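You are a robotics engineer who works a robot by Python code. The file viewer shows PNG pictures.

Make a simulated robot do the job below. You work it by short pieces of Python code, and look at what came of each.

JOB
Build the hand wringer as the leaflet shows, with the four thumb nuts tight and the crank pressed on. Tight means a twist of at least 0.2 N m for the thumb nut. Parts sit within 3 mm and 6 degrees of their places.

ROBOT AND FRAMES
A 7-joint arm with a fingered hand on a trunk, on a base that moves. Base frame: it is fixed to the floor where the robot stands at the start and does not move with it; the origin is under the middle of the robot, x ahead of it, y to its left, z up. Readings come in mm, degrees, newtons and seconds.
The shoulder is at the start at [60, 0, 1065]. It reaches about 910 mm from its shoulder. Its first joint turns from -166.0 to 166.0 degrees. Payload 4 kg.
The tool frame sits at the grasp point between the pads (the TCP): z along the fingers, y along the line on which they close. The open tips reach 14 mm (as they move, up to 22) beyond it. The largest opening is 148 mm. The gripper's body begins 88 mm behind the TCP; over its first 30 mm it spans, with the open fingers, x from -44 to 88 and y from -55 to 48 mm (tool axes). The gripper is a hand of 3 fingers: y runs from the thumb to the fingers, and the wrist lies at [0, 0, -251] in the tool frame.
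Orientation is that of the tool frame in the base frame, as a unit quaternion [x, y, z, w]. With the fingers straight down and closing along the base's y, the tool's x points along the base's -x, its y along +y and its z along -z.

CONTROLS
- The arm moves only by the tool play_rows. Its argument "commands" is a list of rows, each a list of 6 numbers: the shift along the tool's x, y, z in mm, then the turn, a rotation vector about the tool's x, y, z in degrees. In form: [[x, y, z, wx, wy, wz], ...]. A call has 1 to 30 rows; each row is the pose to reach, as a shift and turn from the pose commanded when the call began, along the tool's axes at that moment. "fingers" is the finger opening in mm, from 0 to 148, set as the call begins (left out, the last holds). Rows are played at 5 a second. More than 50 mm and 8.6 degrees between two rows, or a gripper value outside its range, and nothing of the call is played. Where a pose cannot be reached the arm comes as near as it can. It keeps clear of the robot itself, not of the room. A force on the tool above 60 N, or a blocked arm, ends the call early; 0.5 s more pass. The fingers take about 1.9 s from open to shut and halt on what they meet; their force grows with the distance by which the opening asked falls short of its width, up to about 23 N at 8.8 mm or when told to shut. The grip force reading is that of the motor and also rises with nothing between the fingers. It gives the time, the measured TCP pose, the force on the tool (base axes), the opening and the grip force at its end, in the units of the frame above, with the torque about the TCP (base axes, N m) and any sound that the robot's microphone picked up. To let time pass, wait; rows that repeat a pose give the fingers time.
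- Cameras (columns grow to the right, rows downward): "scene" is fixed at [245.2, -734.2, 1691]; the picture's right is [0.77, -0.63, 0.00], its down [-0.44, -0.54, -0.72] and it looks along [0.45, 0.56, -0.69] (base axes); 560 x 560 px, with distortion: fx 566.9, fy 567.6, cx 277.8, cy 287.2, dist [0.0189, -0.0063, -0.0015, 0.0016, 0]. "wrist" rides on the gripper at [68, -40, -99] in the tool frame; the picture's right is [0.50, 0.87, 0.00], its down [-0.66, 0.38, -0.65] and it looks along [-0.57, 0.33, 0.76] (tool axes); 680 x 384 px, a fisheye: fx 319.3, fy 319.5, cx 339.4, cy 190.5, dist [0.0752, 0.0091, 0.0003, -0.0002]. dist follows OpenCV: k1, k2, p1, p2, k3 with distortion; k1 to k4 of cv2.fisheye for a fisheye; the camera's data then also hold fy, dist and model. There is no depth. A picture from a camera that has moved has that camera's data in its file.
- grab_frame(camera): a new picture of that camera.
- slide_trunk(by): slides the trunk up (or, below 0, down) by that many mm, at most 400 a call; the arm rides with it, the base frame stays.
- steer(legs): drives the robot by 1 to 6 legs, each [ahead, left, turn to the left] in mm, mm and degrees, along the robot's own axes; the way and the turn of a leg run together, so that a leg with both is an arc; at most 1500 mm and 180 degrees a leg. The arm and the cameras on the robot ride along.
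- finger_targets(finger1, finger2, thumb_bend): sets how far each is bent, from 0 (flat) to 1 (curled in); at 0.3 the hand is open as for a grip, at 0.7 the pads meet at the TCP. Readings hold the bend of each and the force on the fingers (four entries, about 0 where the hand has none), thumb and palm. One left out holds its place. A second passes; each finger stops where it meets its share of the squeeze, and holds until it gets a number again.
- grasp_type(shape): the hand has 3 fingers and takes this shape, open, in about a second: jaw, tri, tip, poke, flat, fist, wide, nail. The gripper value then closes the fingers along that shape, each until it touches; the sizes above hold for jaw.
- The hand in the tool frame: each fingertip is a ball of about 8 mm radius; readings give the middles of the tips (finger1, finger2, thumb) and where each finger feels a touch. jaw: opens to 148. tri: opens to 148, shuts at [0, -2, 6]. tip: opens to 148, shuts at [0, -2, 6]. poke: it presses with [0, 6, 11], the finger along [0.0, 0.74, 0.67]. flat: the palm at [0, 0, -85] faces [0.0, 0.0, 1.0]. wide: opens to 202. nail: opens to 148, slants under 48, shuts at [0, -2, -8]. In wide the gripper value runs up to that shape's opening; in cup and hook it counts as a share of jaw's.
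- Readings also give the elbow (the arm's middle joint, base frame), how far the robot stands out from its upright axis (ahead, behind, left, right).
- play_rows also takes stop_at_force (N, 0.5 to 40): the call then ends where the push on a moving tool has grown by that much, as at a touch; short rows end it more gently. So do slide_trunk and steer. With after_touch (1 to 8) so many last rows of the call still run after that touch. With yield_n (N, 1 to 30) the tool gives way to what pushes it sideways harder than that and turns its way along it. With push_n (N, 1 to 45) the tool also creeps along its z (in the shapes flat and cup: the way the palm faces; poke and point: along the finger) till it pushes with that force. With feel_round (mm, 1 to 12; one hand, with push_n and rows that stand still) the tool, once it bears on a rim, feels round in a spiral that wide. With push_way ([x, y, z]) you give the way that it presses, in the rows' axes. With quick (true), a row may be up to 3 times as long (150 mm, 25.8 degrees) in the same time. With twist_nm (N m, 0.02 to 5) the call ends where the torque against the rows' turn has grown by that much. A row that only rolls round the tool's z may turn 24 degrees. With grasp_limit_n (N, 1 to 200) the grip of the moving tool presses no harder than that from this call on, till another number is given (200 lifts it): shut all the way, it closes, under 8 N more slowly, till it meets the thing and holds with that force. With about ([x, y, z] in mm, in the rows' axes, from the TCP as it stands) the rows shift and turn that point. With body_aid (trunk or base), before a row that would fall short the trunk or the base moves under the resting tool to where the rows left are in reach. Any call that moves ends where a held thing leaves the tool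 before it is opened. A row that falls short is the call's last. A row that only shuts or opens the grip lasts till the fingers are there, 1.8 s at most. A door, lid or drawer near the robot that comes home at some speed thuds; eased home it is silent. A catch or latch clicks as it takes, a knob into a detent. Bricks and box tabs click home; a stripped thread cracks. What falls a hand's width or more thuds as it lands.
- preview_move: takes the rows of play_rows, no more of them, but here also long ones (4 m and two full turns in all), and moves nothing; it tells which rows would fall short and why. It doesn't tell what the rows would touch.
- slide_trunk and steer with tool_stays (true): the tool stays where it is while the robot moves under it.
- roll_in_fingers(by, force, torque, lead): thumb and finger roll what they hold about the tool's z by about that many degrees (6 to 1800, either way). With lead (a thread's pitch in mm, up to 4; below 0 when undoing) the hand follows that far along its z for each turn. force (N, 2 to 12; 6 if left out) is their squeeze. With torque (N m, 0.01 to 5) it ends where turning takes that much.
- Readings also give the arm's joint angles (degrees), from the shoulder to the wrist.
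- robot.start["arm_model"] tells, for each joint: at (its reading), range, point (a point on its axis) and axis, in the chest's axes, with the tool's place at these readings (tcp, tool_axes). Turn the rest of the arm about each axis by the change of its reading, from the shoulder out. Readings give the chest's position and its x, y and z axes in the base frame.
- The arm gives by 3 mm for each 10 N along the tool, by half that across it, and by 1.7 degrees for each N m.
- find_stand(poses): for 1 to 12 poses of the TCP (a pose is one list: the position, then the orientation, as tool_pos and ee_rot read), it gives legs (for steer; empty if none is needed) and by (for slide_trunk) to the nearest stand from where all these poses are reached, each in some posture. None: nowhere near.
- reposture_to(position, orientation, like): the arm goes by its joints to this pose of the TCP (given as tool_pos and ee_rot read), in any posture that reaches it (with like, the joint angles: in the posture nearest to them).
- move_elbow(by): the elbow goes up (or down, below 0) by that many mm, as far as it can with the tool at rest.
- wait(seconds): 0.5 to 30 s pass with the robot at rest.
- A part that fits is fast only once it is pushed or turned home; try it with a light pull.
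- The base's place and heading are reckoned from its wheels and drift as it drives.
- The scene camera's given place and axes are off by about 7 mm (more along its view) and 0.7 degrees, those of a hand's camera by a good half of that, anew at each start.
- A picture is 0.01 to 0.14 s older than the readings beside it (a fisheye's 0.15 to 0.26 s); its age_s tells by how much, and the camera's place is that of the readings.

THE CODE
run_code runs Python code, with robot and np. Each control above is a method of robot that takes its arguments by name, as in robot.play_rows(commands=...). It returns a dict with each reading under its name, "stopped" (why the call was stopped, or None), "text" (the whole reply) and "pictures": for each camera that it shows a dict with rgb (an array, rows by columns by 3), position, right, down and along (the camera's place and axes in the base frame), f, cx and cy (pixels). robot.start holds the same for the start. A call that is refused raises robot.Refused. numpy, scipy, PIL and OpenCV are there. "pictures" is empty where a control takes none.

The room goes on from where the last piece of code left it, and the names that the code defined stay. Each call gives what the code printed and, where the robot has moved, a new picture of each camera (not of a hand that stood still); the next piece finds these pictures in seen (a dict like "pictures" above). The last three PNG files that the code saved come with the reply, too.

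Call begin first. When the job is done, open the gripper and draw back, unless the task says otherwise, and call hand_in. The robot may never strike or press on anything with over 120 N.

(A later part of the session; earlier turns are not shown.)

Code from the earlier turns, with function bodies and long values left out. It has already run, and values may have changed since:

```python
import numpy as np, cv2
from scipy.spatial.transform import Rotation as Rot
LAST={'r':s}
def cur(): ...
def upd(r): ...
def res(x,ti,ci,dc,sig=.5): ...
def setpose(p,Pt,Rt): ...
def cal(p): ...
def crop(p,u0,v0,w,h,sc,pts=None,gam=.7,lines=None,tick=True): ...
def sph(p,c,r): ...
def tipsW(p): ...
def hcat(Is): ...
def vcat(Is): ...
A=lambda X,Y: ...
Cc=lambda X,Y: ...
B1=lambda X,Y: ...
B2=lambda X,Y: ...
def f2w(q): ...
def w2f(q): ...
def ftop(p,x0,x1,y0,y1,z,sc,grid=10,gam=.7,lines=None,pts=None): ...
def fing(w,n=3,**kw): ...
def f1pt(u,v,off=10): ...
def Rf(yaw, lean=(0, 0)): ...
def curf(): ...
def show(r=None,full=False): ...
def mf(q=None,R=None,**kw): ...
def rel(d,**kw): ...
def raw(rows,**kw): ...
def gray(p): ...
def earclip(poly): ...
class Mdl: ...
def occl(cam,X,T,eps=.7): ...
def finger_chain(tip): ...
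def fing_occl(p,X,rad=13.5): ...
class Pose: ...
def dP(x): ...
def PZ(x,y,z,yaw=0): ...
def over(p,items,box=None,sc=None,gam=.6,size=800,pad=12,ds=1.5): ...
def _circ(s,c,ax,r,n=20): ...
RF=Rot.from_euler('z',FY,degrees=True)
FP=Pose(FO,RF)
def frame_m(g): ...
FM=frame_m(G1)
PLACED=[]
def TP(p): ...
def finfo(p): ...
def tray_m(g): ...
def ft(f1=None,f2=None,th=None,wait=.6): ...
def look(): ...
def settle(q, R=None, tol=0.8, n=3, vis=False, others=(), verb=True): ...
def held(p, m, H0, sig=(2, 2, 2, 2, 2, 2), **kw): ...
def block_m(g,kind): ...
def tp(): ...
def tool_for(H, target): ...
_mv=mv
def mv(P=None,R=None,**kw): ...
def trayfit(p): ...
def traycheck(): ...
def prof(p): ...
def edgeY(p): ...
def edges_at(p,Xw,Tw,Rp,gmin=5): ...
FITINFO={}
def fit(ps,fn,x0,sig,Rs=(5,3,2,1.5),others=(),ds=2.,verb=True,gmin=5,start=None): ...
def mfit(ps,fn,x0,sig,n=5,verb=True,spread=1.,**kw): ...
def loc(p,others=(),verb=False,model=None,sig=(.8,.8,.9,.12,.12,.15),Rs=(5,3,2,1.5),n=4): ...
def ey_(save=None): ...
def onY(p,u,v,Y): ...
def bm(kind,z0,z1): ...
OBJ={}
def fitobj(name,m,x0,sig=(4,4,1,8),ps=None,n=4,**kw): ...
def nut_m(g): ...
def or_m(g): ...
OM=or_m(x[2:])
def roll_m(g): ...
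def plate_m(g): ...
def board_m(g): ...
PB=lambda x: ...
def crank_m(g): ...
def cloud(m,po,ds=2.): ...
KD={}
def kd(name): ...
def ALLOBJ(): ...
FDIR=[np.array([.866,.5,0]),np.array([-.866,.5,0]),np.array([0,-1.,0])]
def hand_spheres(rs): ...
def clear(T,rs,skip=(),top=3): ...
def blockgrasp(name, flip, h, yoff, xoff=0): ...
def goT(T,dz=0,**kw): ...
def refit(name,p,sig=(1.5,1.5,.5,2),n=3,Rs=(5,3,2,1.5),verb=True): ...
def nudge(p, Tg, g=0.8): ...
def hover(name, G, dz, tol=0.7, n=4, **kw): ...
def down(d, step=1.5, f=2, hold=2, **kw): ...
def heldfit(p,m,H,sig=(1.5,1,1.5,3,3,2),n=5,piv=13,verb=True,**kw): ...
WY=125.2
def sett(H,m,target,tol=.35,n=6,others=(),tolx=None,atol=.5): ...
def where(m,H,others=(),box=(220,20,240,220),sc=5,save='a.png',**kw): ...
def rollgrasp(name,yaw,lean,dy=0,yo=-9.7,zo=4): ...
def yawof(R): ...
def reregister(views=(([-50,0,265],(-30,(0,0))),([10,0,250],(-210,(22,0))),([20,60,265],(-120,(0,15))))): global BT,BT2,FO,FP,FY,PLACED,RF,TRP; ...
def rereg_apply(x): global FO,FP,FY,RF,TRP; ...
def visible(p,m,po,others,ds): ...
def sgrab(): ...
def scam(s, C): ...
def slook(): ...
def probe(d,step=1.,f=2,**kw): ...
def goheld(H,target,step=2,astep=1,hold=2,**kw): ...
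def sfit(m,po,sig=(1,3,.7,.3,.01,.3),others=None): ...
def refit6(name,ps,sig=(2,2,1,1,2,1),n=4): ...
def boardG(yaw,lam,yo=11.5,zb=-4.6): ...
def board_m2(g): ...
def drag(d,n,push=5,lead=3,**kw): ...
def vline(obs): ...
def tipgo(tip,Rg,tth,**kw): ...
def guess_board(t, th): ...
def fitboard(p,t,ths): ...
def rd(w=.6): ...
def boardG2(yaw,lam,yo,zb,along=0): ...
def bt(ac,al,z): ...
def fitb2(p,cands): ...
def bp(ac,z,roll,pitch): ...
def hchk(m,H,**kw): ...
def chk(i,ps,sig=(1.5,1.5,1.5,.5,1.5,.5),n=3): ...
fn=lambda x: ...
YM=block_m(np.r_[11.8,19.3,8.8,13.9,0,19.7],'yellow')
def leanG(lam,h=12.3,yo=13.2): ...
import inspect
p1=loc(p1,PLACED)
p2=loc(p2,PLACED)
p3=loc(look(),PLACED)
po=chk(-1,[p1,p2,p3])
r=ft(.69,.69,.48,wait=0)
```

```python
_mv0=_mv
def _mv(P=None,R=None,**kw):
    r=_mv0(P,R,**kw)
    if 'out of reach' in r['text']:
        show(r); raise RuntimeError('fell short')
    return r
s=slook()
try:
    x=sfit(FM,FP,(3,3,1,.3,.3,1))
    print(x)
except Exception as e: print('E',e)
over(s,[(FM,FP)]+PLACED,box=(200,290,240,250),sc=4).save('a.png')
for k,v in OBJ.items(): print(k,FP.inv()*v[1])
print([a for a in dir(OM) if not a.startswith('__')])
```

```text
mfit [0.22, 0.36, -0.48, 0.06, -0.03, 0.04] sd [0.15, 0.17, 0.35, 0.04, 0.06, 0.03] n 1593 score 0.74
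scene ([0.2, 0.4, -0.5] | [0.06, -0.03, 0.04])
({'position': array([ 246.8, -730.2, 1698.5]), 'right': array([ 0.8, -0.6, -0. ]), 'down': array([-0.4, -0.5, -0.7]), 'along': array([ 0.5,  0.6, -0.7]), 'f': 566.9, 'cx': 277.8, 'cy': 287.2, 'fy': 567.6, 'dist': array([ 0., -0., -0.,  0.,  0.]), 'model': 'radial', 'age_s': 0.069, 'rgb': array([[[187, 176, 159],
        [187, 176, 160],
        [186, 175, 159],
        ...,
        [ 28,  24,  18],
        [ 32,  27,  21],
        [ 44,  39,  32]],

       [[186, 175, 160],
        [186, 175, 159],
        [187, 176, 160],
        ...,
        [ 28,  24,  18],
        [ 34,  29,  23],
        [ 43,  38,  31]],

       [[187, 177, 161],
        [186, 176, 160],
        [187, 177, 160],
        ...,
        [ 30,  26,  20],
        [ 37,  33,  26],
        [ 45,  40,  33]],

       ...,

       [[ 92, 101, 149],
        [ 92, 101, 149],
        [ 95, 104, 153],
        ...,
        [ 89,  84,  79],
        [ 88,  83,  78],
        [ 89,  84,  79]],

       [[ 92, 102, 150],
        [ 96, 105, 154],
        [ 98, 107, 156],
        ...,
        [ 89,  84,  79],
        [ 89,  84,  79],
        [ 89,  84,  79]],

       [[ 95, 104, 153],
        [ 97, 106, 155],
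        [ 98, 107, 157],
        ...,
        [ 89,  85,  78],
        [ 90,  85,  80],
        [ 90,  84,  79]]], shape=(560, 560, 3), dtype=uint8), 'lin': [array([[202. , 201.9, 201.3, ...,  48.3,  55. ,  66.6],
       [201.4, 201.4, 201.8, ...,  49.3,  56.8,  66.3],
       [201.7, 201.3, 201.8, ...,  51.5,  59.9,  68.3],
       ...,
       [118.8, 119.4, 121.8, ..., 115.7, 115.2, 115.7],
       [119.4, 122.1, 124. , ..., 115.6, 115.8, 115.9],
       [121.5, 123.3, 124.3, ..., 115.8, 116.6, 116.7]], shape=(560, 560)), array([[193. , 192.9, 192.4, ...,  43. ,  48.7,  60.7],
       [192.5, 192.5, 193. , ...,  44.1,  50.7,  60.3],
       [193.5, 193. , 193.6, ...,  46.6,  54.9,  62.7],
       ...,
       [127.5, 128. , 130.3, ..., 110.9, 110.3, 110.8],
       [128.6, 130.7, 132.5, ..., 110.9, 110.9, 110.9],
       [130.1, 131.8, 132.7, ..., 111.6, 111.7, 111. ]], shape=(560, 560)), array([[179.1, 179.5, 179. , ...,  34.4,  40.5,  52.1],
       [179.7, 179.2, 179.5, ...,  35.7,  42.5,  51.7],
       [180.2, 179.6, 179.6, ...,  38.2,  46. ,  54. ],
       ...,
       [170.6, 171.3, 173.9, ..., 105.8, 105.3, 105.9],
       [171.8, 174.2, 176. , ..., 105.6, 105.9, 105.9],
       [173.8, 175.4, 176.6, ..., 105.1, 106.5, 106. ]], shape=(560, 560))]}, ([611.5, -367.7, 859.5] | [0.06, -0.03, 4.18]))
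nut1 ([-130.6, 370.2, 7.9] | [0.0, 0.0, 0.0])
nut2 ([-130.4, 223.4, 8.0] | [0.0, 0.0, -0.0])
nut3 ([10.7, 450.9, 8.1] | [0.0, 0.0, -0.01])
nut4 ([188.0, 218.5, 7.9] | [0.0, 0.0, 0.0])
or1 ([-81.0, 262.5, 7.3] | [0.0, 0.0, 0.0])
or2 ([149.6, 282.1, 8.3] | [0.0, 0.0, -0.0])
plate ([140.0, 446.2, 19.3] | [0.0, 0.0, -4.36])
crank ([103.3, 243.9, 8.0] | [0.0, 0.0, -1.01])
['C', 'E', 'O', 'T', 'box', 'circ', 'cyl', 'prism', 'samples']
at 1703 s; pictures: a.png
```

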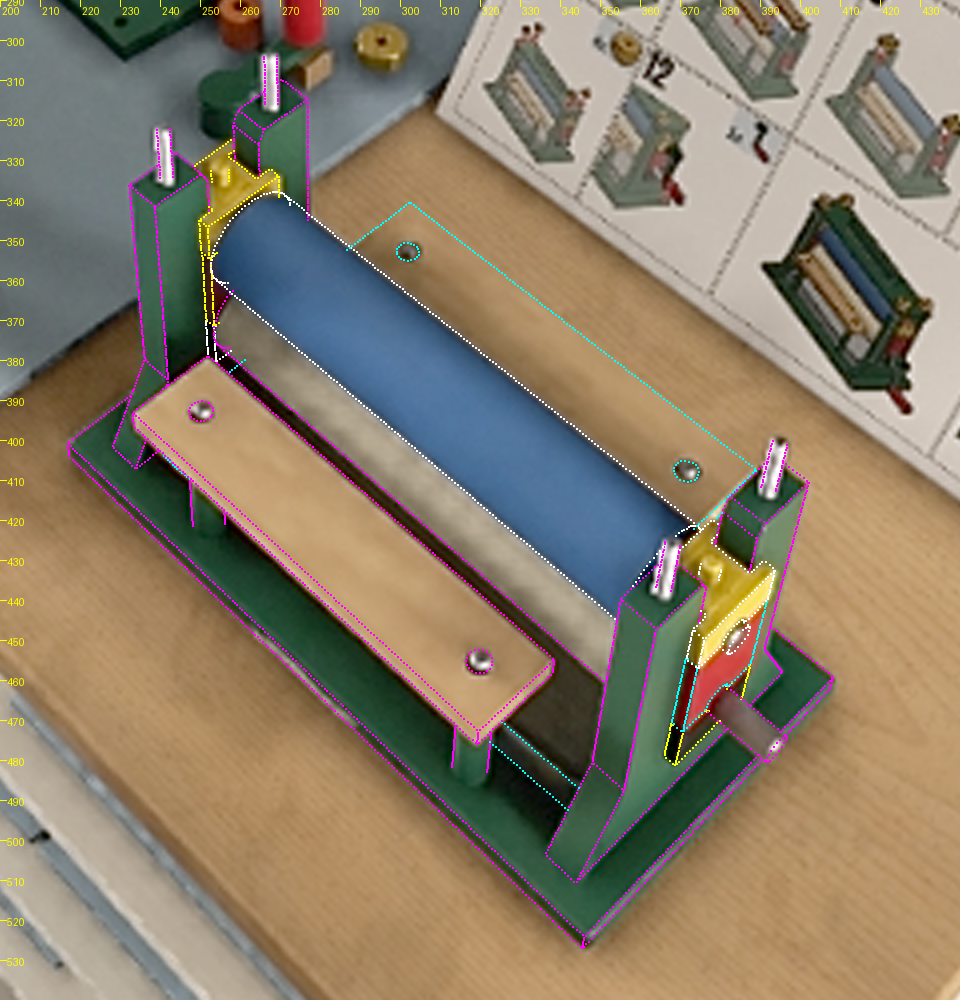

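```python
r=ft(.69,.69,.48,wait=1.5)
def Grd(yaw,htip,yoff,lean=(0,0)):
    # tool pose relative to an upright round thing (frame axes): tips htip above its bottom, axis at tool y=yoff
    R=RF.inv()*Rf(yaw,lean); return Pose(np.array([0,0,htip])-R.apply([0,yoff,6]),R)
for nm in ('or1','or2'):
  for yaw in (90,45,0,-45,-90,-135,-180):
    T=OBJ[nm][1]*Grd(yaw,17,-16); print(nm,yaw,clear(T,(10,10,44),skip=(nm,)))
```

```text
tips [[9.0, 5.1, 6.2], [-9.0, 5.3, 5.8], [0.2, -49.2, 6.6]] ff [0.0, 0.0, 0.0, 0.0, 0.1, 0.1] None 
or1 90 [(6.6, 'fix', 'f3.2'), (12.0, 'nut2', 'f1.2'), (39.5, 'frame', 'cam')]
or1 45 [(0.3, 'fix', 'f3.2'), (27.8, 'nut2', 'f1.2'), (62.9, 'nut1', 'f2.2')]
or1 0 [(1.8, 'fix', 'f3.2'), (29.4, 'nut2', 'f3.2'), (61.9, 'nut1', 'f1.1')]
or1 -45 [(11.8, 'nut2', 'f3.2'), (13.8, 'fix', 'f3.2'), (65.6, 'nut1', 'f1.1')]
or1 -90 [(1.1, 'fix', 'f2.2'), (23.2, 'nut2', 'f3.2'), (inf, 'crank', 'f1.0')]
or1 -135 [(0.3, 'fix', 'f2.2'), (35.2, 'nut2', 'f2.2'), (64.1, 'nut1', 'f3.2')]
or1 -180 [(0.3, 'fix', 'f1.2'), (14.3, 'nut2', 'f2.2'), (65.3, 'nut1', 'f3.2')]
or2 90 [(2.7, 'crank', 'f1.2'), (6.7, 'plate', 'f2.2'), (17.0, 'fix', 'f1.2')]
or2 45 [(-2.6, 'plate', 'f2.2'), (-0.5, 'fix', 'f3.2'), (3.8, 'crank', 'f3.2')]
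or2 0 [(-10.4, 'crank', 'f3.0'), (-8.2, 'fix', 'f3.2'), (-2.9, 'plate', 'f2.2')]
or2 -45 [(-2.9, 'plate', 'f1.2'), (-0.7, 'crank', 'f3.2'), (10.1, 'fix', 'f3.2')]
or2 -90 [(5.2, 'plate', 'f1.2'), (7.4, 'fix', 'f2.2'), (8.1, 'crank', 'f2.2')]
or2 -135 [(-9.9, 'crank', 'f2.1'), (-3.9, 'fix', 'f2.2'), (-1.6, 'plate', 'f3.2')]
or2 -180 [(-3.0, 'plate', 'f3.2'), (-2.7, 'crank', 'f2.2'), (-2.7, 'fix', 'f1.2')]
at 1706 s; pictures: scene, wrist
```

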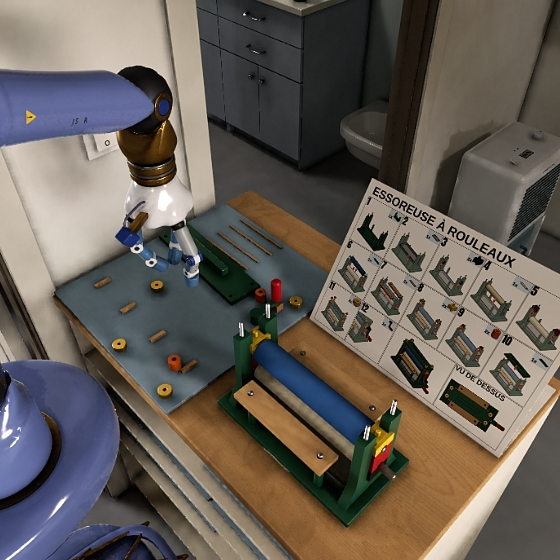

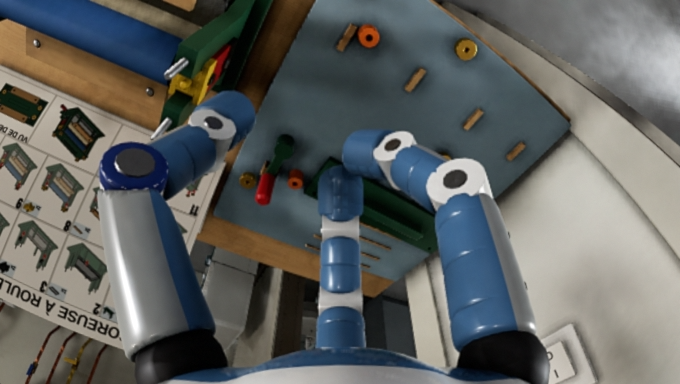

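```python
r=ft(.69,.69,.52,wait=0)
G=Grd(-50,16.5,-15.5)
T=OBJ['or1'][1]*G
r=mv(T.P+[0,0,90],T.R,step=25)
r=mv(T.P+[0,0,32],T.R,step=10)
p,po,e=hover('or1',G,30,sig=(2,2,.5,.01))
over(p,[(OM,po)],box=(260,20,160,160),sc=5).save('a.png')
```

```text
tips [[9.0, 5.1, 6.2], [-9.0, 5.3, 5.8], [-0.2, -41.4, 5.6]] ff [0.0, 0.0, 0.1, 0.0, 0.0, 0.0] None 
t=1708 f [-68.2 273.9 119.2] yaw -49.9 z [0.0, 0.0] F [-0.1  0.3  0.4] T [0.04, 0.02, -0.01] w 32.0 gf 0.0 j7 -58.6   ["joints allow a turn about the tool's z of: [270.0, -130.0]"]
t=1710 f [-71.1 271.4  61.9] yaw -49.8 z [-0.002, 0.001] F [-0.5  0.3 -0.4] T [0.01, 0.03, -0.05] w 32.0 gf 0.1 j7 -70.6   ["joints allow a turn about the tool's z of: [270.0, -110.0]"]
hover 2 err [0.5 0.3 0.8] [-0.  -0.2 -0.4] thing ([-81.1, 263.2, 7.5] | [0.0, 0.0, 0.0]) score 0.61
at 1712 s; pictures: scene, wrist, a.png
```

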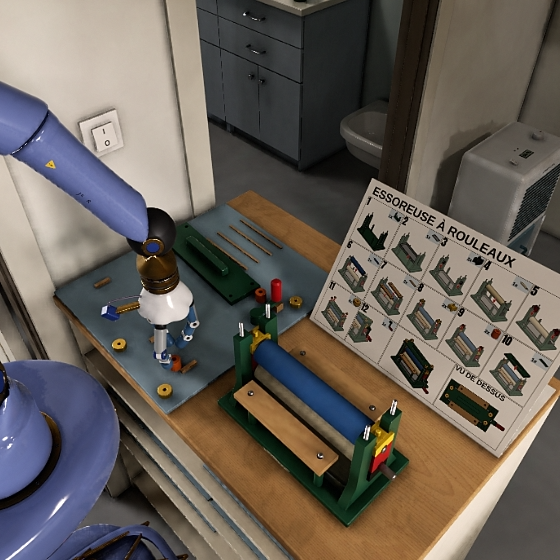

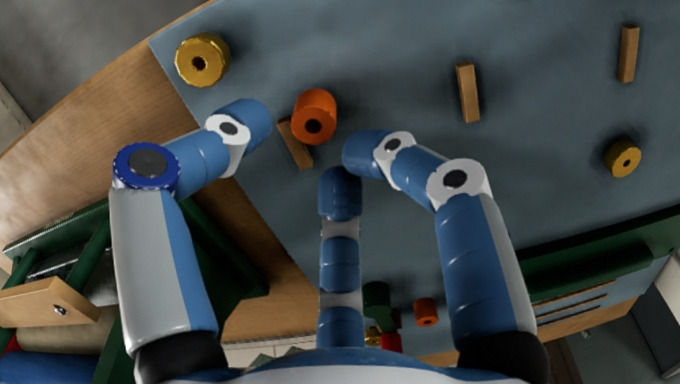

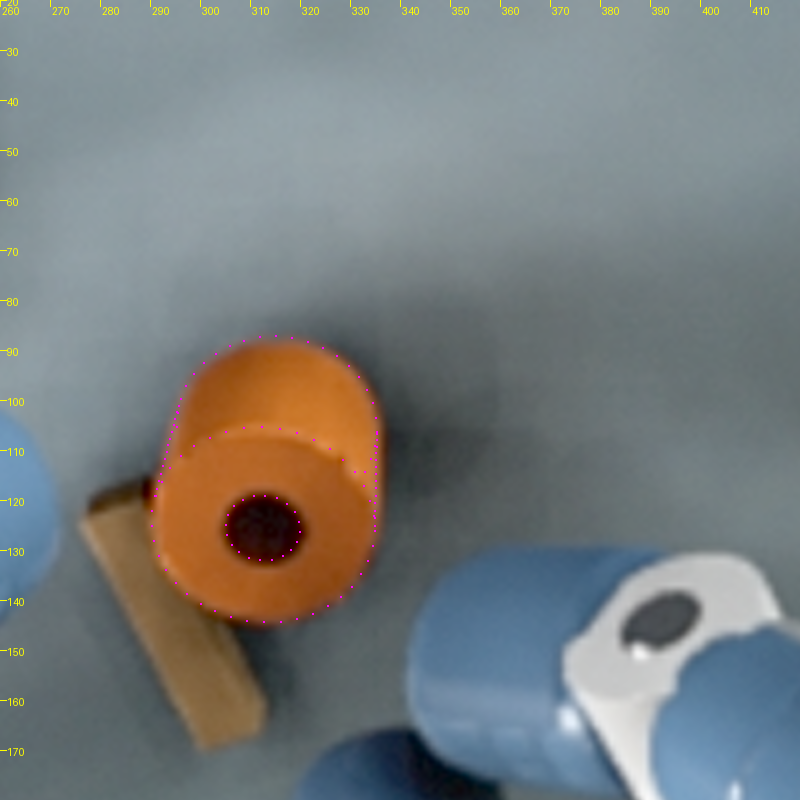

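```python
OBJ['or1']=(OM,po)
r=down(30,step=2,f=2)
p=look(); po=refit('or1',p,sig=(1.5,1.5,1,.01)); Hh=TP(p).inv()*po; print('in tool',Hh, Hh([0,0,16.5]))
over(p,[(OM,po)],box=(260,60,160,160),sc=5).save('a.png')
```

```text
t=1716 f [-69.9 272.2  29.9] yaw -50.4 z [-0.004, 0.002] F [ 0.7 -0.3  0.4] T [0.0, -0.01, 0.01] w 32.0 gf 0.0 j7 -81.2   ['mean force: [-0.31, 0.21, 0.41]', "joints allow a turn about the tool's z of: [270.0, -100.0]"]
mfit [-0.63, 1.05, 0.7, -0.0] sd [0.26, 0.16, 0.42, 0.01] n 109 score 0.64
in tool ([0.5, -14.8, 21.8] | [179.9, 0.18, 129.61]) [  0.5 -14.8   5.3]
at 1716 s; pictures: scene, wrist, a.png
```

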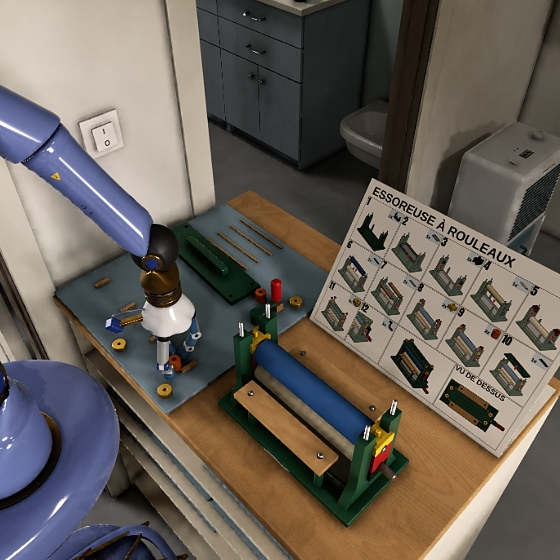

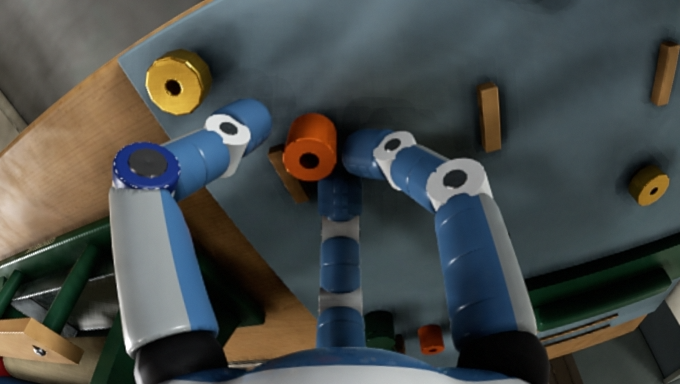

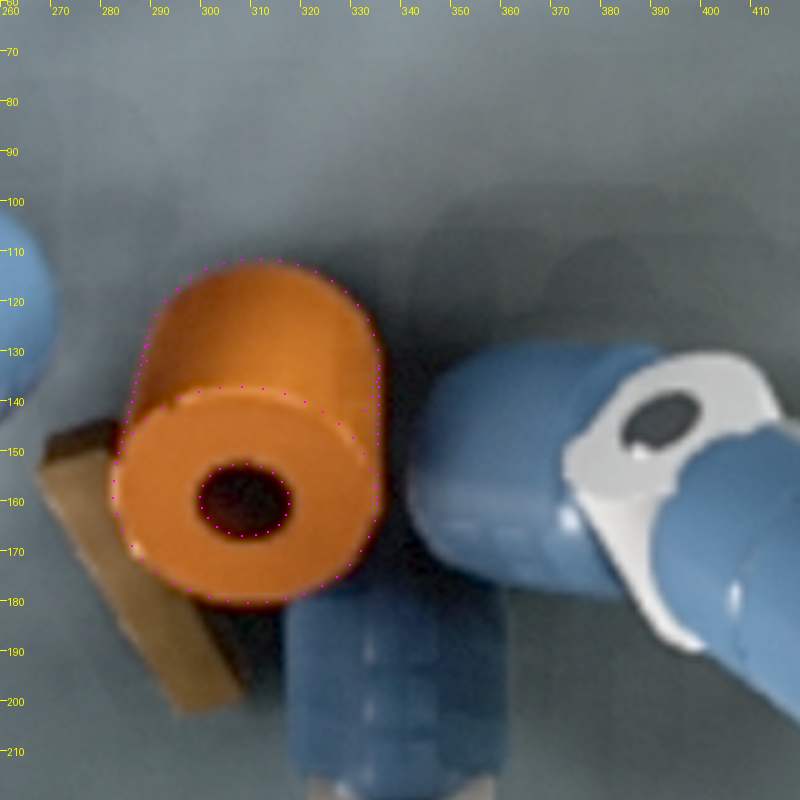

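```python
raw([[.2,-1,0,0,0,0],[.4,-2,0,0,0,0],[.4,-3,0,0,0,0],[.4,-3,0,0,0,0]])
r=ft(None,None,.57,wait=.6)
r=ft(.705,.705,.63,wait=1)
p=look(); H=heldfit(p,OM,Pose([0,-11,21.8],Hh.R),sig=(1.5,1.5,1,4,4,.01),piv=16,verb=False); print(H,FITINFO['score'])
over(p,[(OM,TP(p)*H)],box=(260,60,160,160),sc=5).save('a.png')
```

```text
tips [[9.0, 5.1, 6.2], [-9.0, 5.3, 5.8], [0.1, -33.6, 6.0]] ff [0.1, 0.0, 0.0, 0.0, 0.1, 0.1] None 
tips [[8.2, 5.4, 6.6], [-8.0, 5.4, 7.3], [0.0, -24.8, 7.3]] ff [8.5, 9.5, 0.0, 0.0, 16.2, 0.1] [[6.1, -0.3, 7.1], [-4.6, 1.5, 7.2], [0.8, -19.6, 6.6]] 
([-0.2, -8.5, 22.5] | [-178.69, 0.64, 129.61]) 0.7499037422365099
at 1720 s; pictures: scene, wrist, a.png
```

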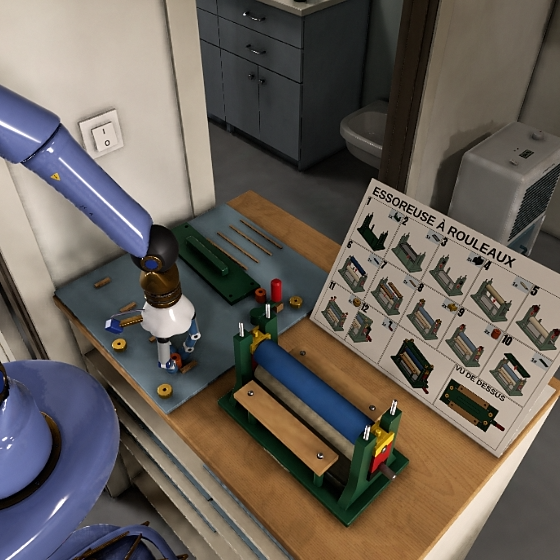

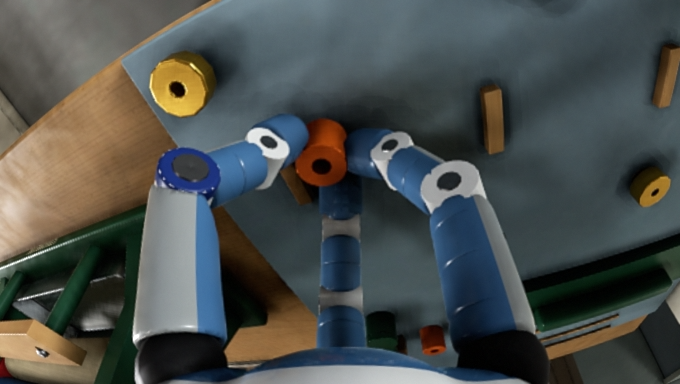

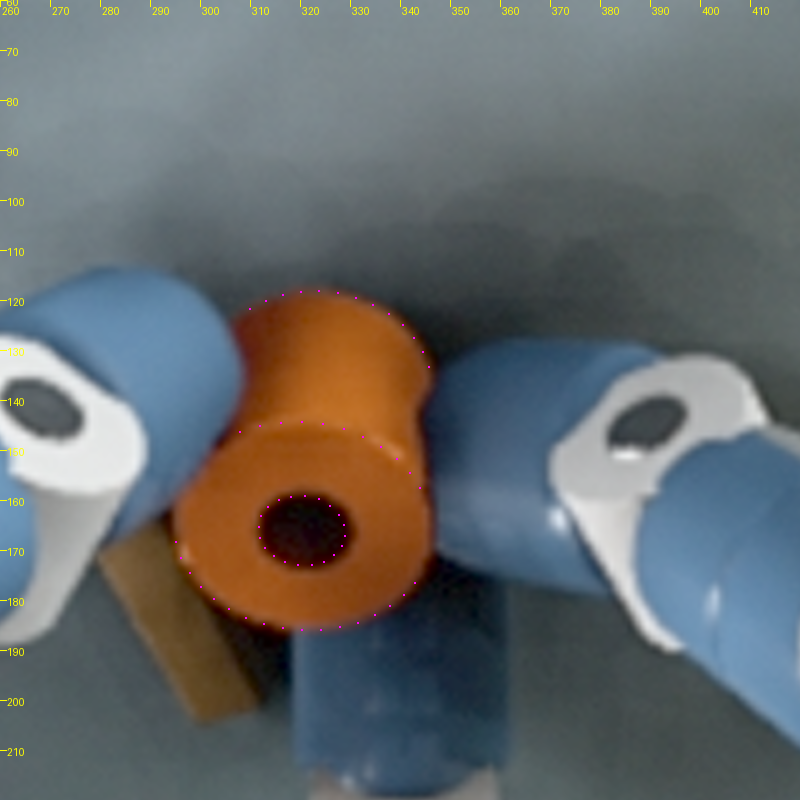

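```python
r=ft(.715,.715,.612,wait=.6)
r=down(-25,step=3,f=None)
H=Pose(H.P,Rot.from_euler('x',180,degrees=True)*Rot.from_euler('z',180,degrees=True))
print(H)
p,H=hchk(OM,H,sig=(1,1,1,3,3,.01))
del OBJ['or1']; KD.clear()
r=mf([-60,262,240],Rf(0),step=20)
q,Rq=tool_for(H,PZ(0,WY,205)); print(q,yawof(Rq))
r=mf([q[0],q[1],240],Rq,step=20)
p,H=hchk(OM,H,sig=(1,1,1,3,3,.01))
p=where(OM,H,sc=4)
```

```text
tips [[6.1, -2.8, 4.0], [-6.3, -3.4, 3.2], [0.1, -34.4, 7.4]] ff [5.9, 5.5, 0.1, 0.0, 9.6, 0.0] [[4.2, -7.8, 5.3], [-3.2, -8.0, 4.5], [-0.1, -29.8, 6.0]] 
t=1724 f [-71.1 272.2  54.4] yaw -50.4 z [-0.004, 0.002] F [-0.4  0.7  0.1] T [0.0, 0.02, -0.03] w 16.4 gf 10.2 j7 -76.8   ['mean force: [-0.4, -0.02, -0.18]', 'touch: [[4.8, -8.5, 5.1], [-3.1, -9.0, 5.3], [-0.6, -28.1, 6.0]]', "joints allow a turn about the tool's z of: [270.0, -110.0]"]
([-0.2, -8.5, 22.5] | [-180.0, 0.0, 180.0])
fit: nothing visible
fit: nothing visible
fit: nothing visible
held ([-0.2, -8.5, 22.5] | [-180.0, 0.0, 180.0]) score 0.00 [[-6.3, 5.7, 18.5], [6.1, 5.1, 19.3], [-0.3, -25.9, 15.1]] [5.9, 5.5, 0.1, 0.0, 9.7, 0.0]
t=1727 f [-64.2 258.9 239.8] yaw 0.1 z [0.006, -0.0] F [ 0.6 -0.2  0. ] T [-0.01, -0.01, 0.0] w 16.7 gf 10.5 j7 -75.3   ['touch: [[4.5, -8.6, 4.9], [-3.1, -7.9, 3.4], [-0.3, -29.3, 6.4]]', "joints allow a turn about the tool's z of: [250.0, -160.0]"]
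[ -0.2 133.7 227.5] 0.0
t=1729 f [  3.3 135.8 239.9] yaw -0.0 z [-0.002, -0.002] F [-0.5  0.6 -0.8] T [0.02, 0.01, -0.01] w 16.7 gf 10.7 j7 -82.0   ['touch: [[4.3, -7.9, 4.9], [-2.8, -7.8, 4.8], [0.5, -29.7, 5.1]]', "joints allow a turn about the tool's z of: [270.0, -130.0]"]
fit: nothing visible
fit: nothing visible
fit: nothing visible
held ([-0.2, -8.5, 22.5] | [-180.0, 0.0, 180.0]) score 0.00 [[-6.3, 5.7, 18.5], [6.1, 5.1, 19.3], [-0.3, -25.9, 15.1]] [5.8, 5.6, 0.0, 0.0, 9.6, 0.0]
held at ([4.9, 128.9, 215.5] | [-0.08, 0.17, 0.14]) [0.6, 1.2, -1.6, 0.0, 0.0, 0.1]
at 1729 s; pictures: scene, wrist, a.png
```

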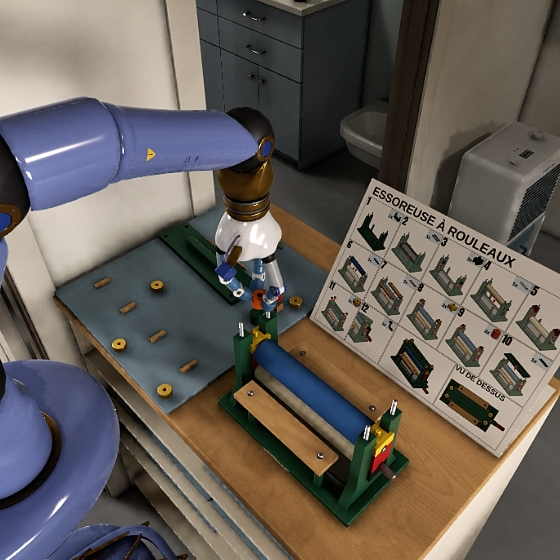

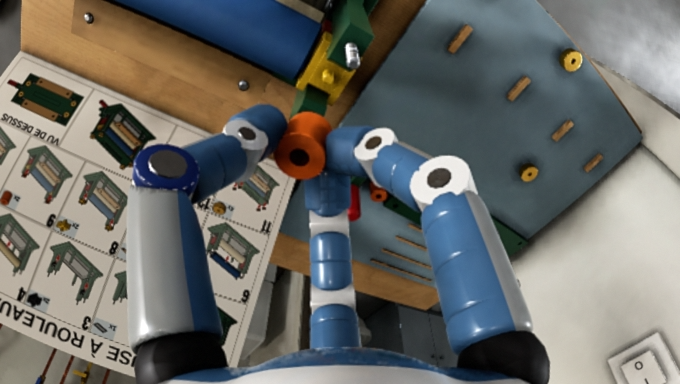

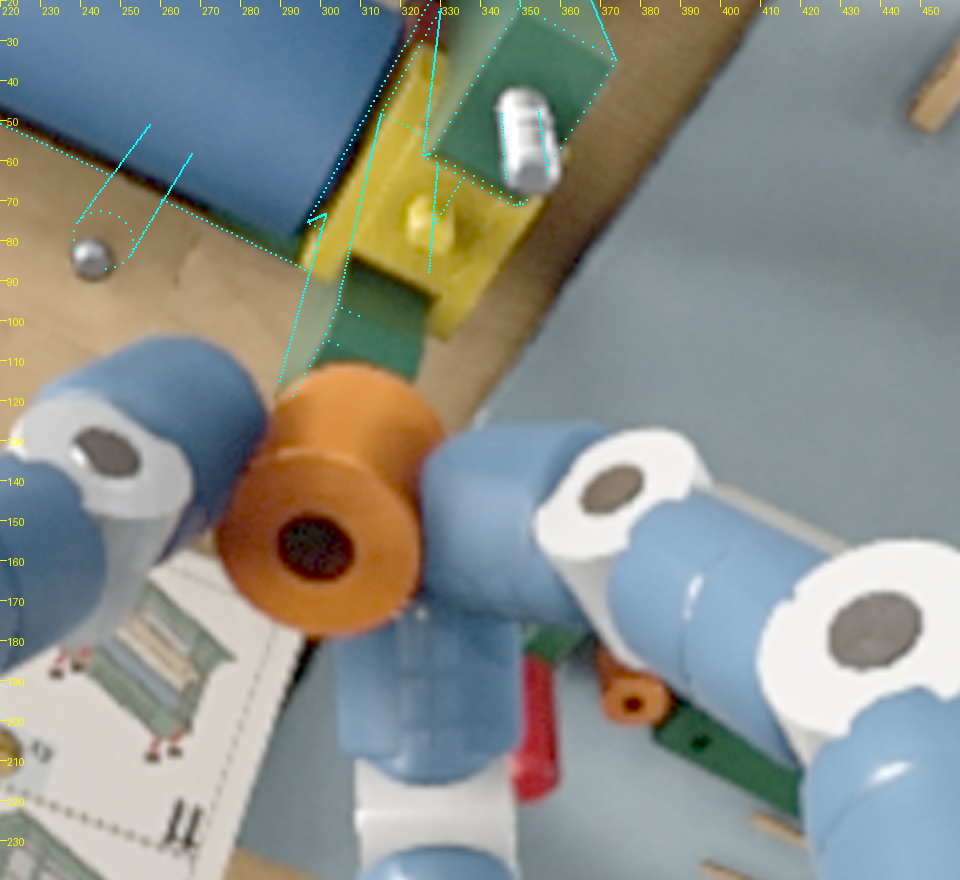

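```python
H=Pose([0,-18,22],H.R)
p=look(); H=heldfit(p,OM,H,sig=(2,2,1.5,5,5,.01),piv=16,verb=True); print(H,FITINFO['score'], np.round(H.inv()(np.array(LAST['r']['fingertips'])),1))
over(p,[(OM,TP(p)*H)],box=(250,90,110,110),sc=8).save('a.png')
print(OM.C if len(str(OM.C))<600 else len(OM.C))
```

```text
mfit [0.02, -0.51, 0.06, 6.65, -3.77, 0.0] sd [0.88, 0.2, 1.28, 2.17, 2.75, 0.01] n 10 score 0.96
([-1.1, -16.7, 21.8] | [-173.34, 3.76, -179.78]) 0.9578836300333495 [[ -6.   15.9  16.5]
 [  6.4  15.3  16.6]
 [ -0.2 -15.9  16.4]]
[(array([0., 0., 0.]), array([ 0. ,  0. , 22.2]), np.float64(10.954644702008975))]
at 1729 s; pictures: a.png
```

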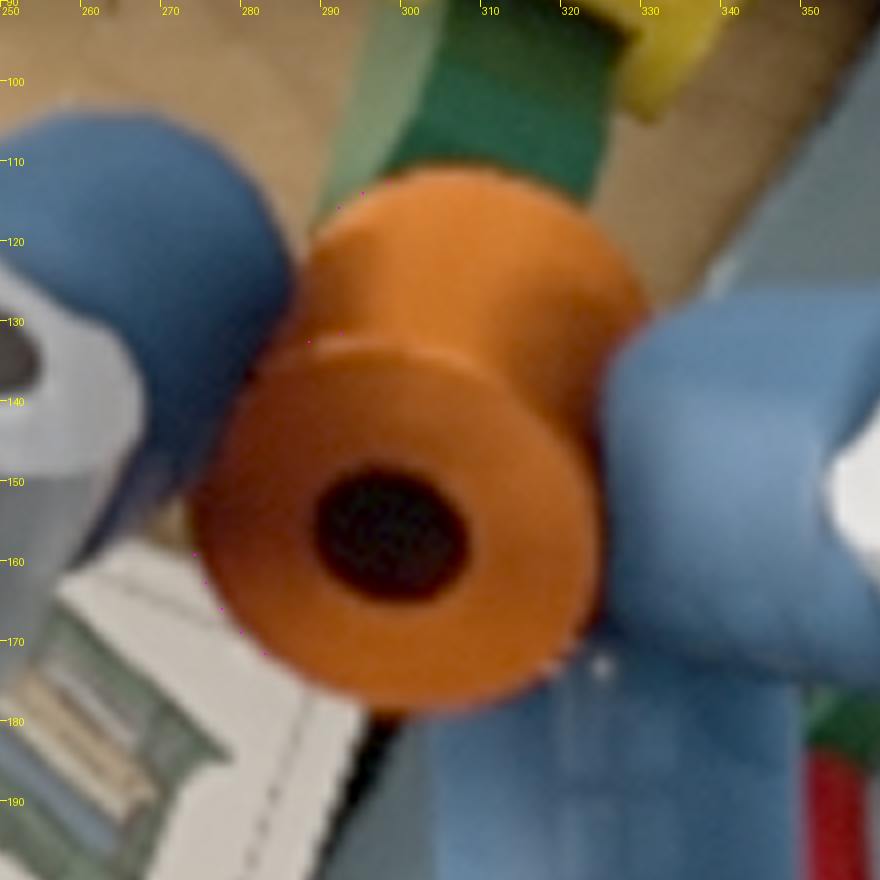

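```python
def fchain(tip,k):
    tip=np.array(tip,float); e=np.array(FDIR[k],float); r=tip@e; side=tip-r*e; side[2]=0
    ch=np.array(finger_chain(e*max(r,5)+[0,0,tip[2]]))
    ch[1]+=side*.4; ch[2]+=side*.8; ch[3]=tip
    if r<5: ch[2]-=e*(5-r)*.8; ch[1]-=e*(5-r)*.4
    return ch
FRAD=[13.5]
def fing_occl(p,X,rad=None):
    rad=rad or FRAD[0]
    cam=p['position']; d=X-cam; L=np.linalg.norm(d,axis=1); d=d/L[:,None]; o=np.zeros(len(X),bool)
    for k,tip in enumerate(p['r']['fingertips']):
        ch=fchain(tip,k); pts=np.concatenate([np.linspace(ch[i],ch[i+1],8) for i in range(3)]); rr=np.r_[np.full(8,rad+2),np.full(8,rad+.5),np.linspace(rad,rad-2.5,8)]
        v=p['P']+p['Rt'].apply(pts)-cam; t=d@v.T; o|=(((v*v).sum(1)[None]-t*t<rr[None]**2)&(t<L[:,None]+3)).any(1)
    return o
FRAD[0]=12.5
H0=Pose([0,-18,22],Rot.from_euler('y',180,degrees=True))
H=heldfit(p,OM,H0,sig=(2,2,1.5,5,5,.01),piv=16,verb=True); print(H,FITINFO['score'], np.round(H.inv()(np.array(LAST['r']['fingertips'])),1))
over(p,[(OM,TP(p)*H)],box=(250,90,110,110),sc=8,ds=1).save('a.png')
```

```text
mfit [0.5, -0.06, -0.16, 6.21, -0.17, -0.0] sd [0.31, 0.14, 0.49, 0.58, 0.46, 0.01] n 66 score 0.72
([-0.5, -16.3, 22.1] | [-173.79, 0.17, -179.99]) 0.722632441448542 [[ -6.6  15.4  16.5]
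 [  5.8  14.9  17.3]
 [ -0.6 -16.4  16.5]]
at 1729 s; pictures: a.png
```

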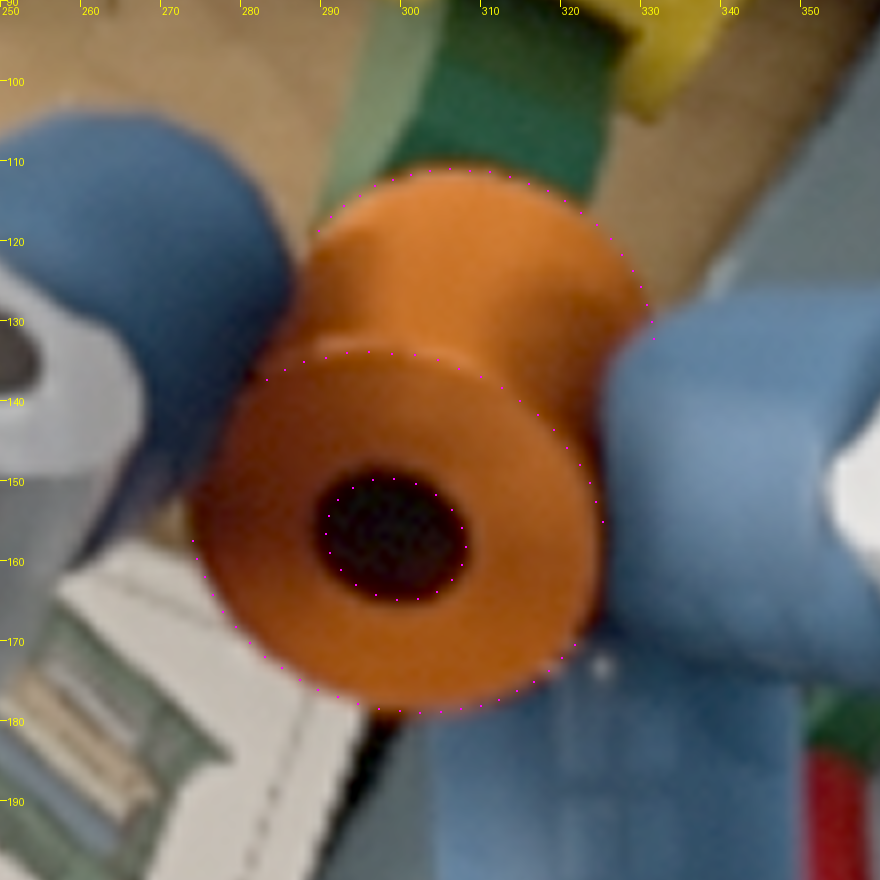

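```python
iL=[i for i,(m,po) in enumerate(PLACED) if m is YM]; print(iL,[FP.inv()*PLACED[i][1] for i in iL]); print(YM.C)
r=goheld(H,PZ(0,WY,205),step=4)
pa=loc(look(),[(OM,TP(look())*H)])
r=goheld(H,PZ(0,WY,180),step=3,stop_at_force=3)
p,H=hchk(OM,H,sig=(.5,.5,.5,1.5,1.5,.01))
p=sett(H,OM,PZ(-.5,WY,178),tol=.6,n=3)
p['heldocc']=[(OM,TP(p)*H)]; pa['heldocc']=[(OM,TP(pa)*H)]
yl=chk(iL[0],[pa,p],sig=(1,1,.3,.2,.3,.3))
over(p,[(YM,yl),(OM,TP(p)*H),(FM,FP)],box=(270,60,110,130),sc=8,gam=.5,ds=1).save('a.png')
```

```text
[9, 10] [([-0.7, 125.3, 124.7] | [0.0, 0.0, 180.0]), ([-0.1, -125.4, 124.8] | [0.0, 0.0, 0.0])]
[(array([ 0. ,  0. , 19.7]), array([ 0. ,  0. , 27.7]), 3.5)]
held ([-0.5, -16.3, 21.8] | [-173.45, 0.32, -179.97]) score 0.65 [[-6.5, 15.5, 16.2], [5.9, 15.0, 16.9], [-0.5, -16.3, 16.3]] [5.8, 5.6, 0.0, 0.0, 9.7, 0.0]
sett 1 ([-0.3, 125.7, 178.1] | [-0.13, -0.28, 0.1]) [1.2, -0.1, -2.5, -0.1, -0.1, 0.1]
9 ([-0.7, 125.5, 125.3] | [-0.06, -0.2, 179.9]) score 0.56 267
at 1734 s; pictures: scene, wrist, a.png
```

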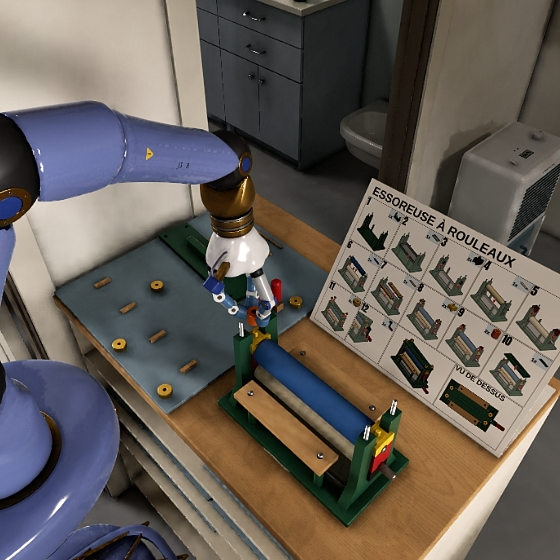

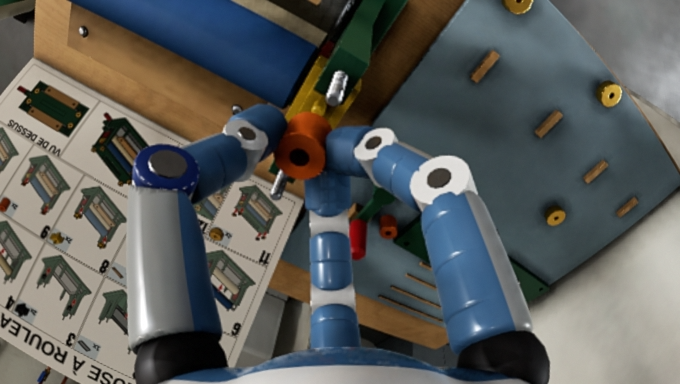

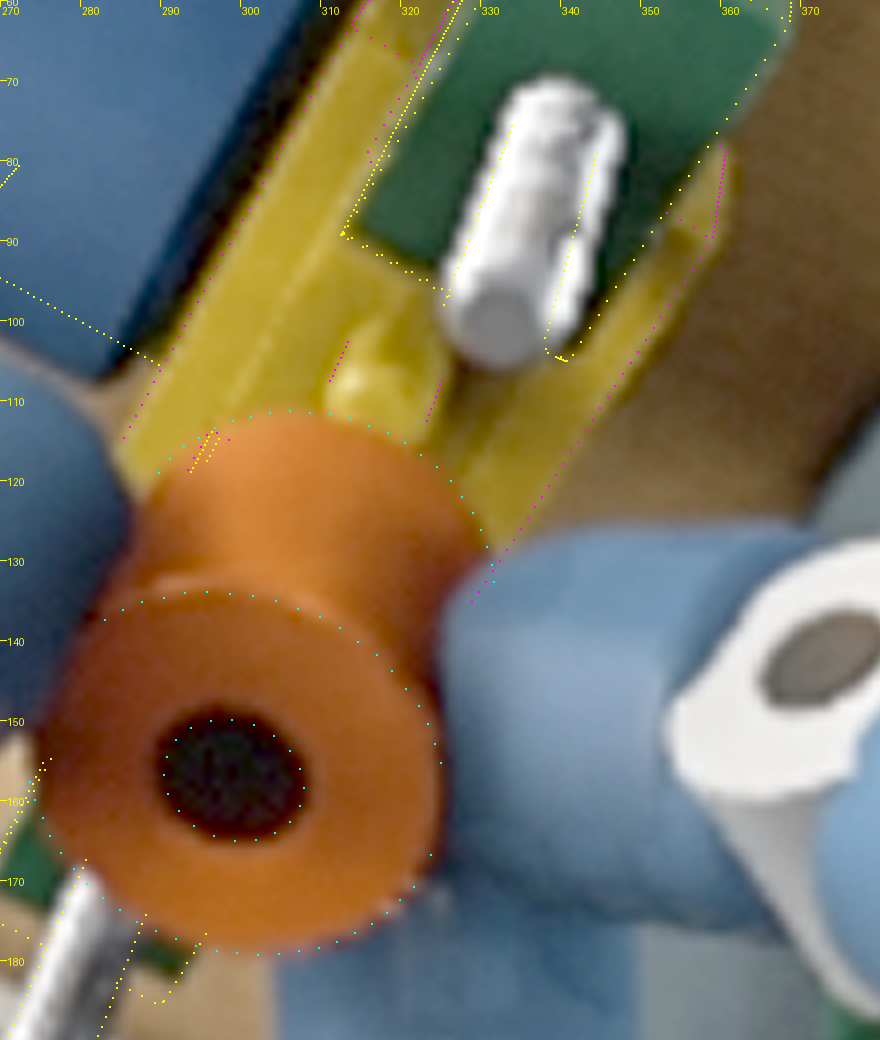

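```python
r=down(19,step=1.5,f=2)
p=sett(H,OM,PZ(-.7,125.4,158),tol=.3,n=4)
r=down(15,step=.7,f=2)
p,H=hchk(OM,H,sig=(.5,.5,.8,1.5,1.5,.01))
p=where(OM,H,box=(260,70,130,140),sc=7)
```

```text
t=1738 f [ -1.8 142.7 180.2] yaw -0.0 z [-0.002, -0.114] F [-0.1  0.5  0.1] T [0.0, -0.05, 0.03] w 16.7 gf 10.6 j7 -70.9   ['mean force: [0.08, -0.28, -0.32]', 'touch: [[4.2, -8.7, 4.9], [-3.2, -8.1, 5.0], [0.3, -28.6, 5.9]]', "joints allow a turn about the tool's z of: [260.0, -130.0]"]
sett 4 ([-1.2, 124.9, 159.7] | [0.08, 0.01, -0.16]) [1.2, 0.8, -2.4, -0.1, -0.1, -0.2]
t=1745 f [ -4.5 143.4 174.6] yaw 0.1 z [-0.008, -0.11] F [0.2 0.1 1. ] T [-0.01, -0.03, 0.0] w 16.7 gf 11.1 j7 -70.3 | stop: stopped in row 15: the force on the tool changed by as much as was asked; the commanded pose now lies on the row's line, as far along as the tool got ['touch: [[3.3, -8.1, 5.2], [-3.3, -8.3, 5.0], [-0.2, -28.8, 6.3]]', "joints allow a turn about the tool's z of: [260.0, -130.0]", "stopped in row 15: the force on the tool changed by as much as was asked; the commanded pose now lies on the row's line, as far along as the tool got"]
held ([-0.5, -16.6, 21.4] | [-173.37, 1.04, -179.89]) score 0.58 [[-6.5, 14.9, 15.8], [6.0, 14.3, 15.4], [-0.7, -16.3, 16.5]] [6.0, 5.9, 0.0, 0.0, 9.8, 0.0]
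held at ([-0.8, 125.3, 152.4] | [0.17, -0.7, 0.0]) [2.9, 1.0, -2.6, -0.2, -0.1, -0.1]
at 1745 s; pictures: scene, wrist, a.png
```

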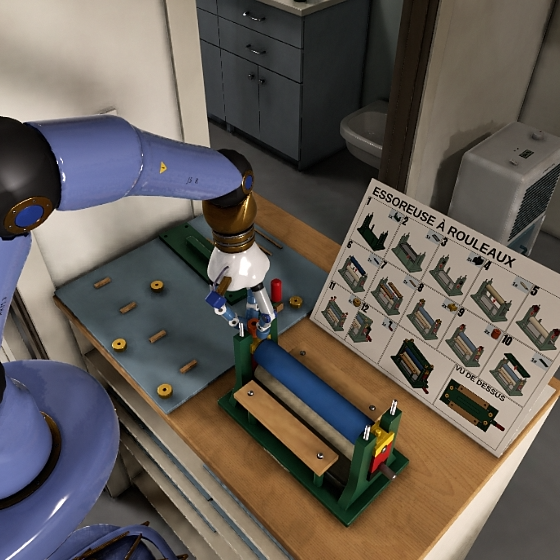

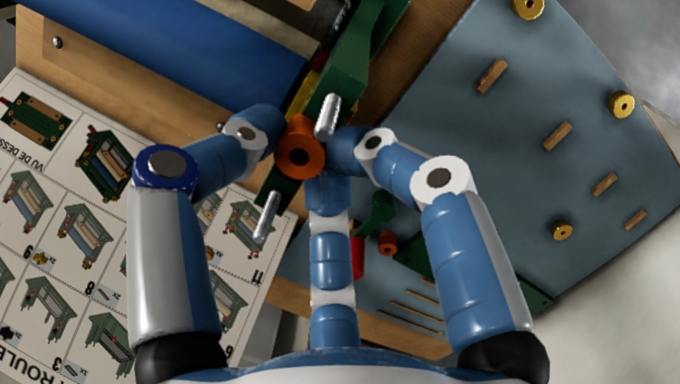

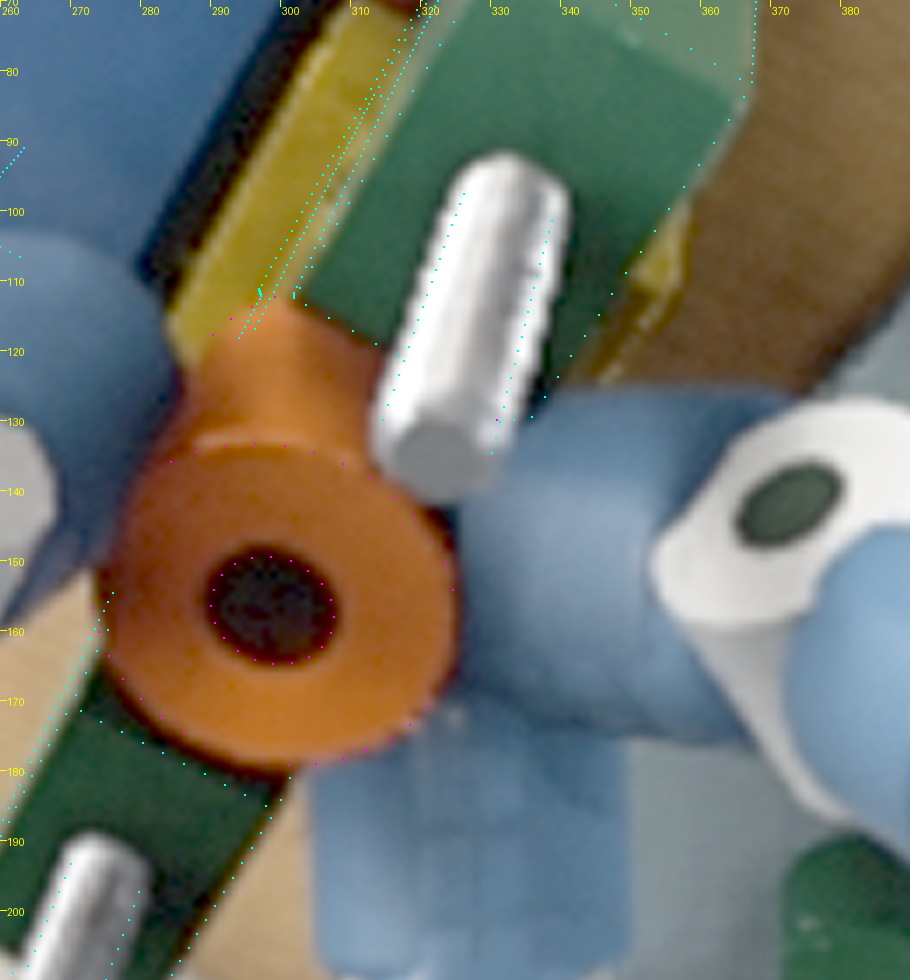

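```python
def feel(push=5,rad=3,n=10,way=(0,0,-1)):
    v=cur()[1].inv().apply(RF.apply(way))
    r=raw([[0]*6]*n,push_n=push,feel_round=rad,push_way=[float(a) for a in v]); show(); 
    print([l for l in r['text'].split('\n') if not any(l.startswith(k) for k in ('clock','tool_pos','ee_rot','contact_f','wrist_t','grip_w','grasp_f','shape','bend','fingertips','joint','elbow','trunk','robot x','stands','chest'))]); return r
r=feel(5,2.5)
p,H=hchk(OM,H,sig=(.5,.5,1.5,2,2,.01))
p=where(OM,H,box=(260,70,130,140),sc=7)
```

```text
t=1749 f [ -1.5 144.2 164.5] yaw 0.2 z [-0.014, -0.125] F [ 0.2 -0.5  1. ] T [-0.05, 0.0, -0.01] w 16.7 gf 10.9 j7 -68.2 | stop: stopped in row 10: it sank and bears again, or is held from two sides; the commanded pose is now the measured one ['mean force: [0.07, 0.09, 1.67]', 'touch: [[3.0, -9.1, 3.8], [-3.0, -8.4, 3.8], [0.2, -28.9, 7.2]]', "joints allow a turn about the tool's z of: [260.0, -130.0]", 'the tool went since the first touch: [1.6, 0.5, -10.2]', 'stopped in row 10: it sank and bears again, or is held from two sides; the commanded pose is now the measured one']
['mean force: [0.07, 0.09, 1.67]', 'finger forces: [6.5, 6.0, 0.1, 0.2, 10.3, 0.2]', 'touch: [[3.0, -9.1, 3.8], [-3.0, -8.4, 3.8], [0.2, -28.9, 7.2]]', 'the tool went since the first touch: [1.6, 0.5, -10.2]', 'stopped in row 10: it sank and bears again, or is held from two sides; the commanded pose is now the measured one']
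held ([-0.1, -17.0, 19.9] | [-172.43, 2.64, -179.69]) score 0.62 [[-5.7, 15.3, 14.1], [5.7, 14.9, 14.7], [0.1, -15.9, 15.2]] [6.5, 6.0, 0.1, 0.2, 10.3, 0.2]
held at ([1.4, 125.5, 142.7] | [-0.17, -1.98, -0.1]) [3.6, 1.2, -3.4, -0.5, -0.2, -0.2]
at 1749 s; pictures: scene, wrist, a.png
```

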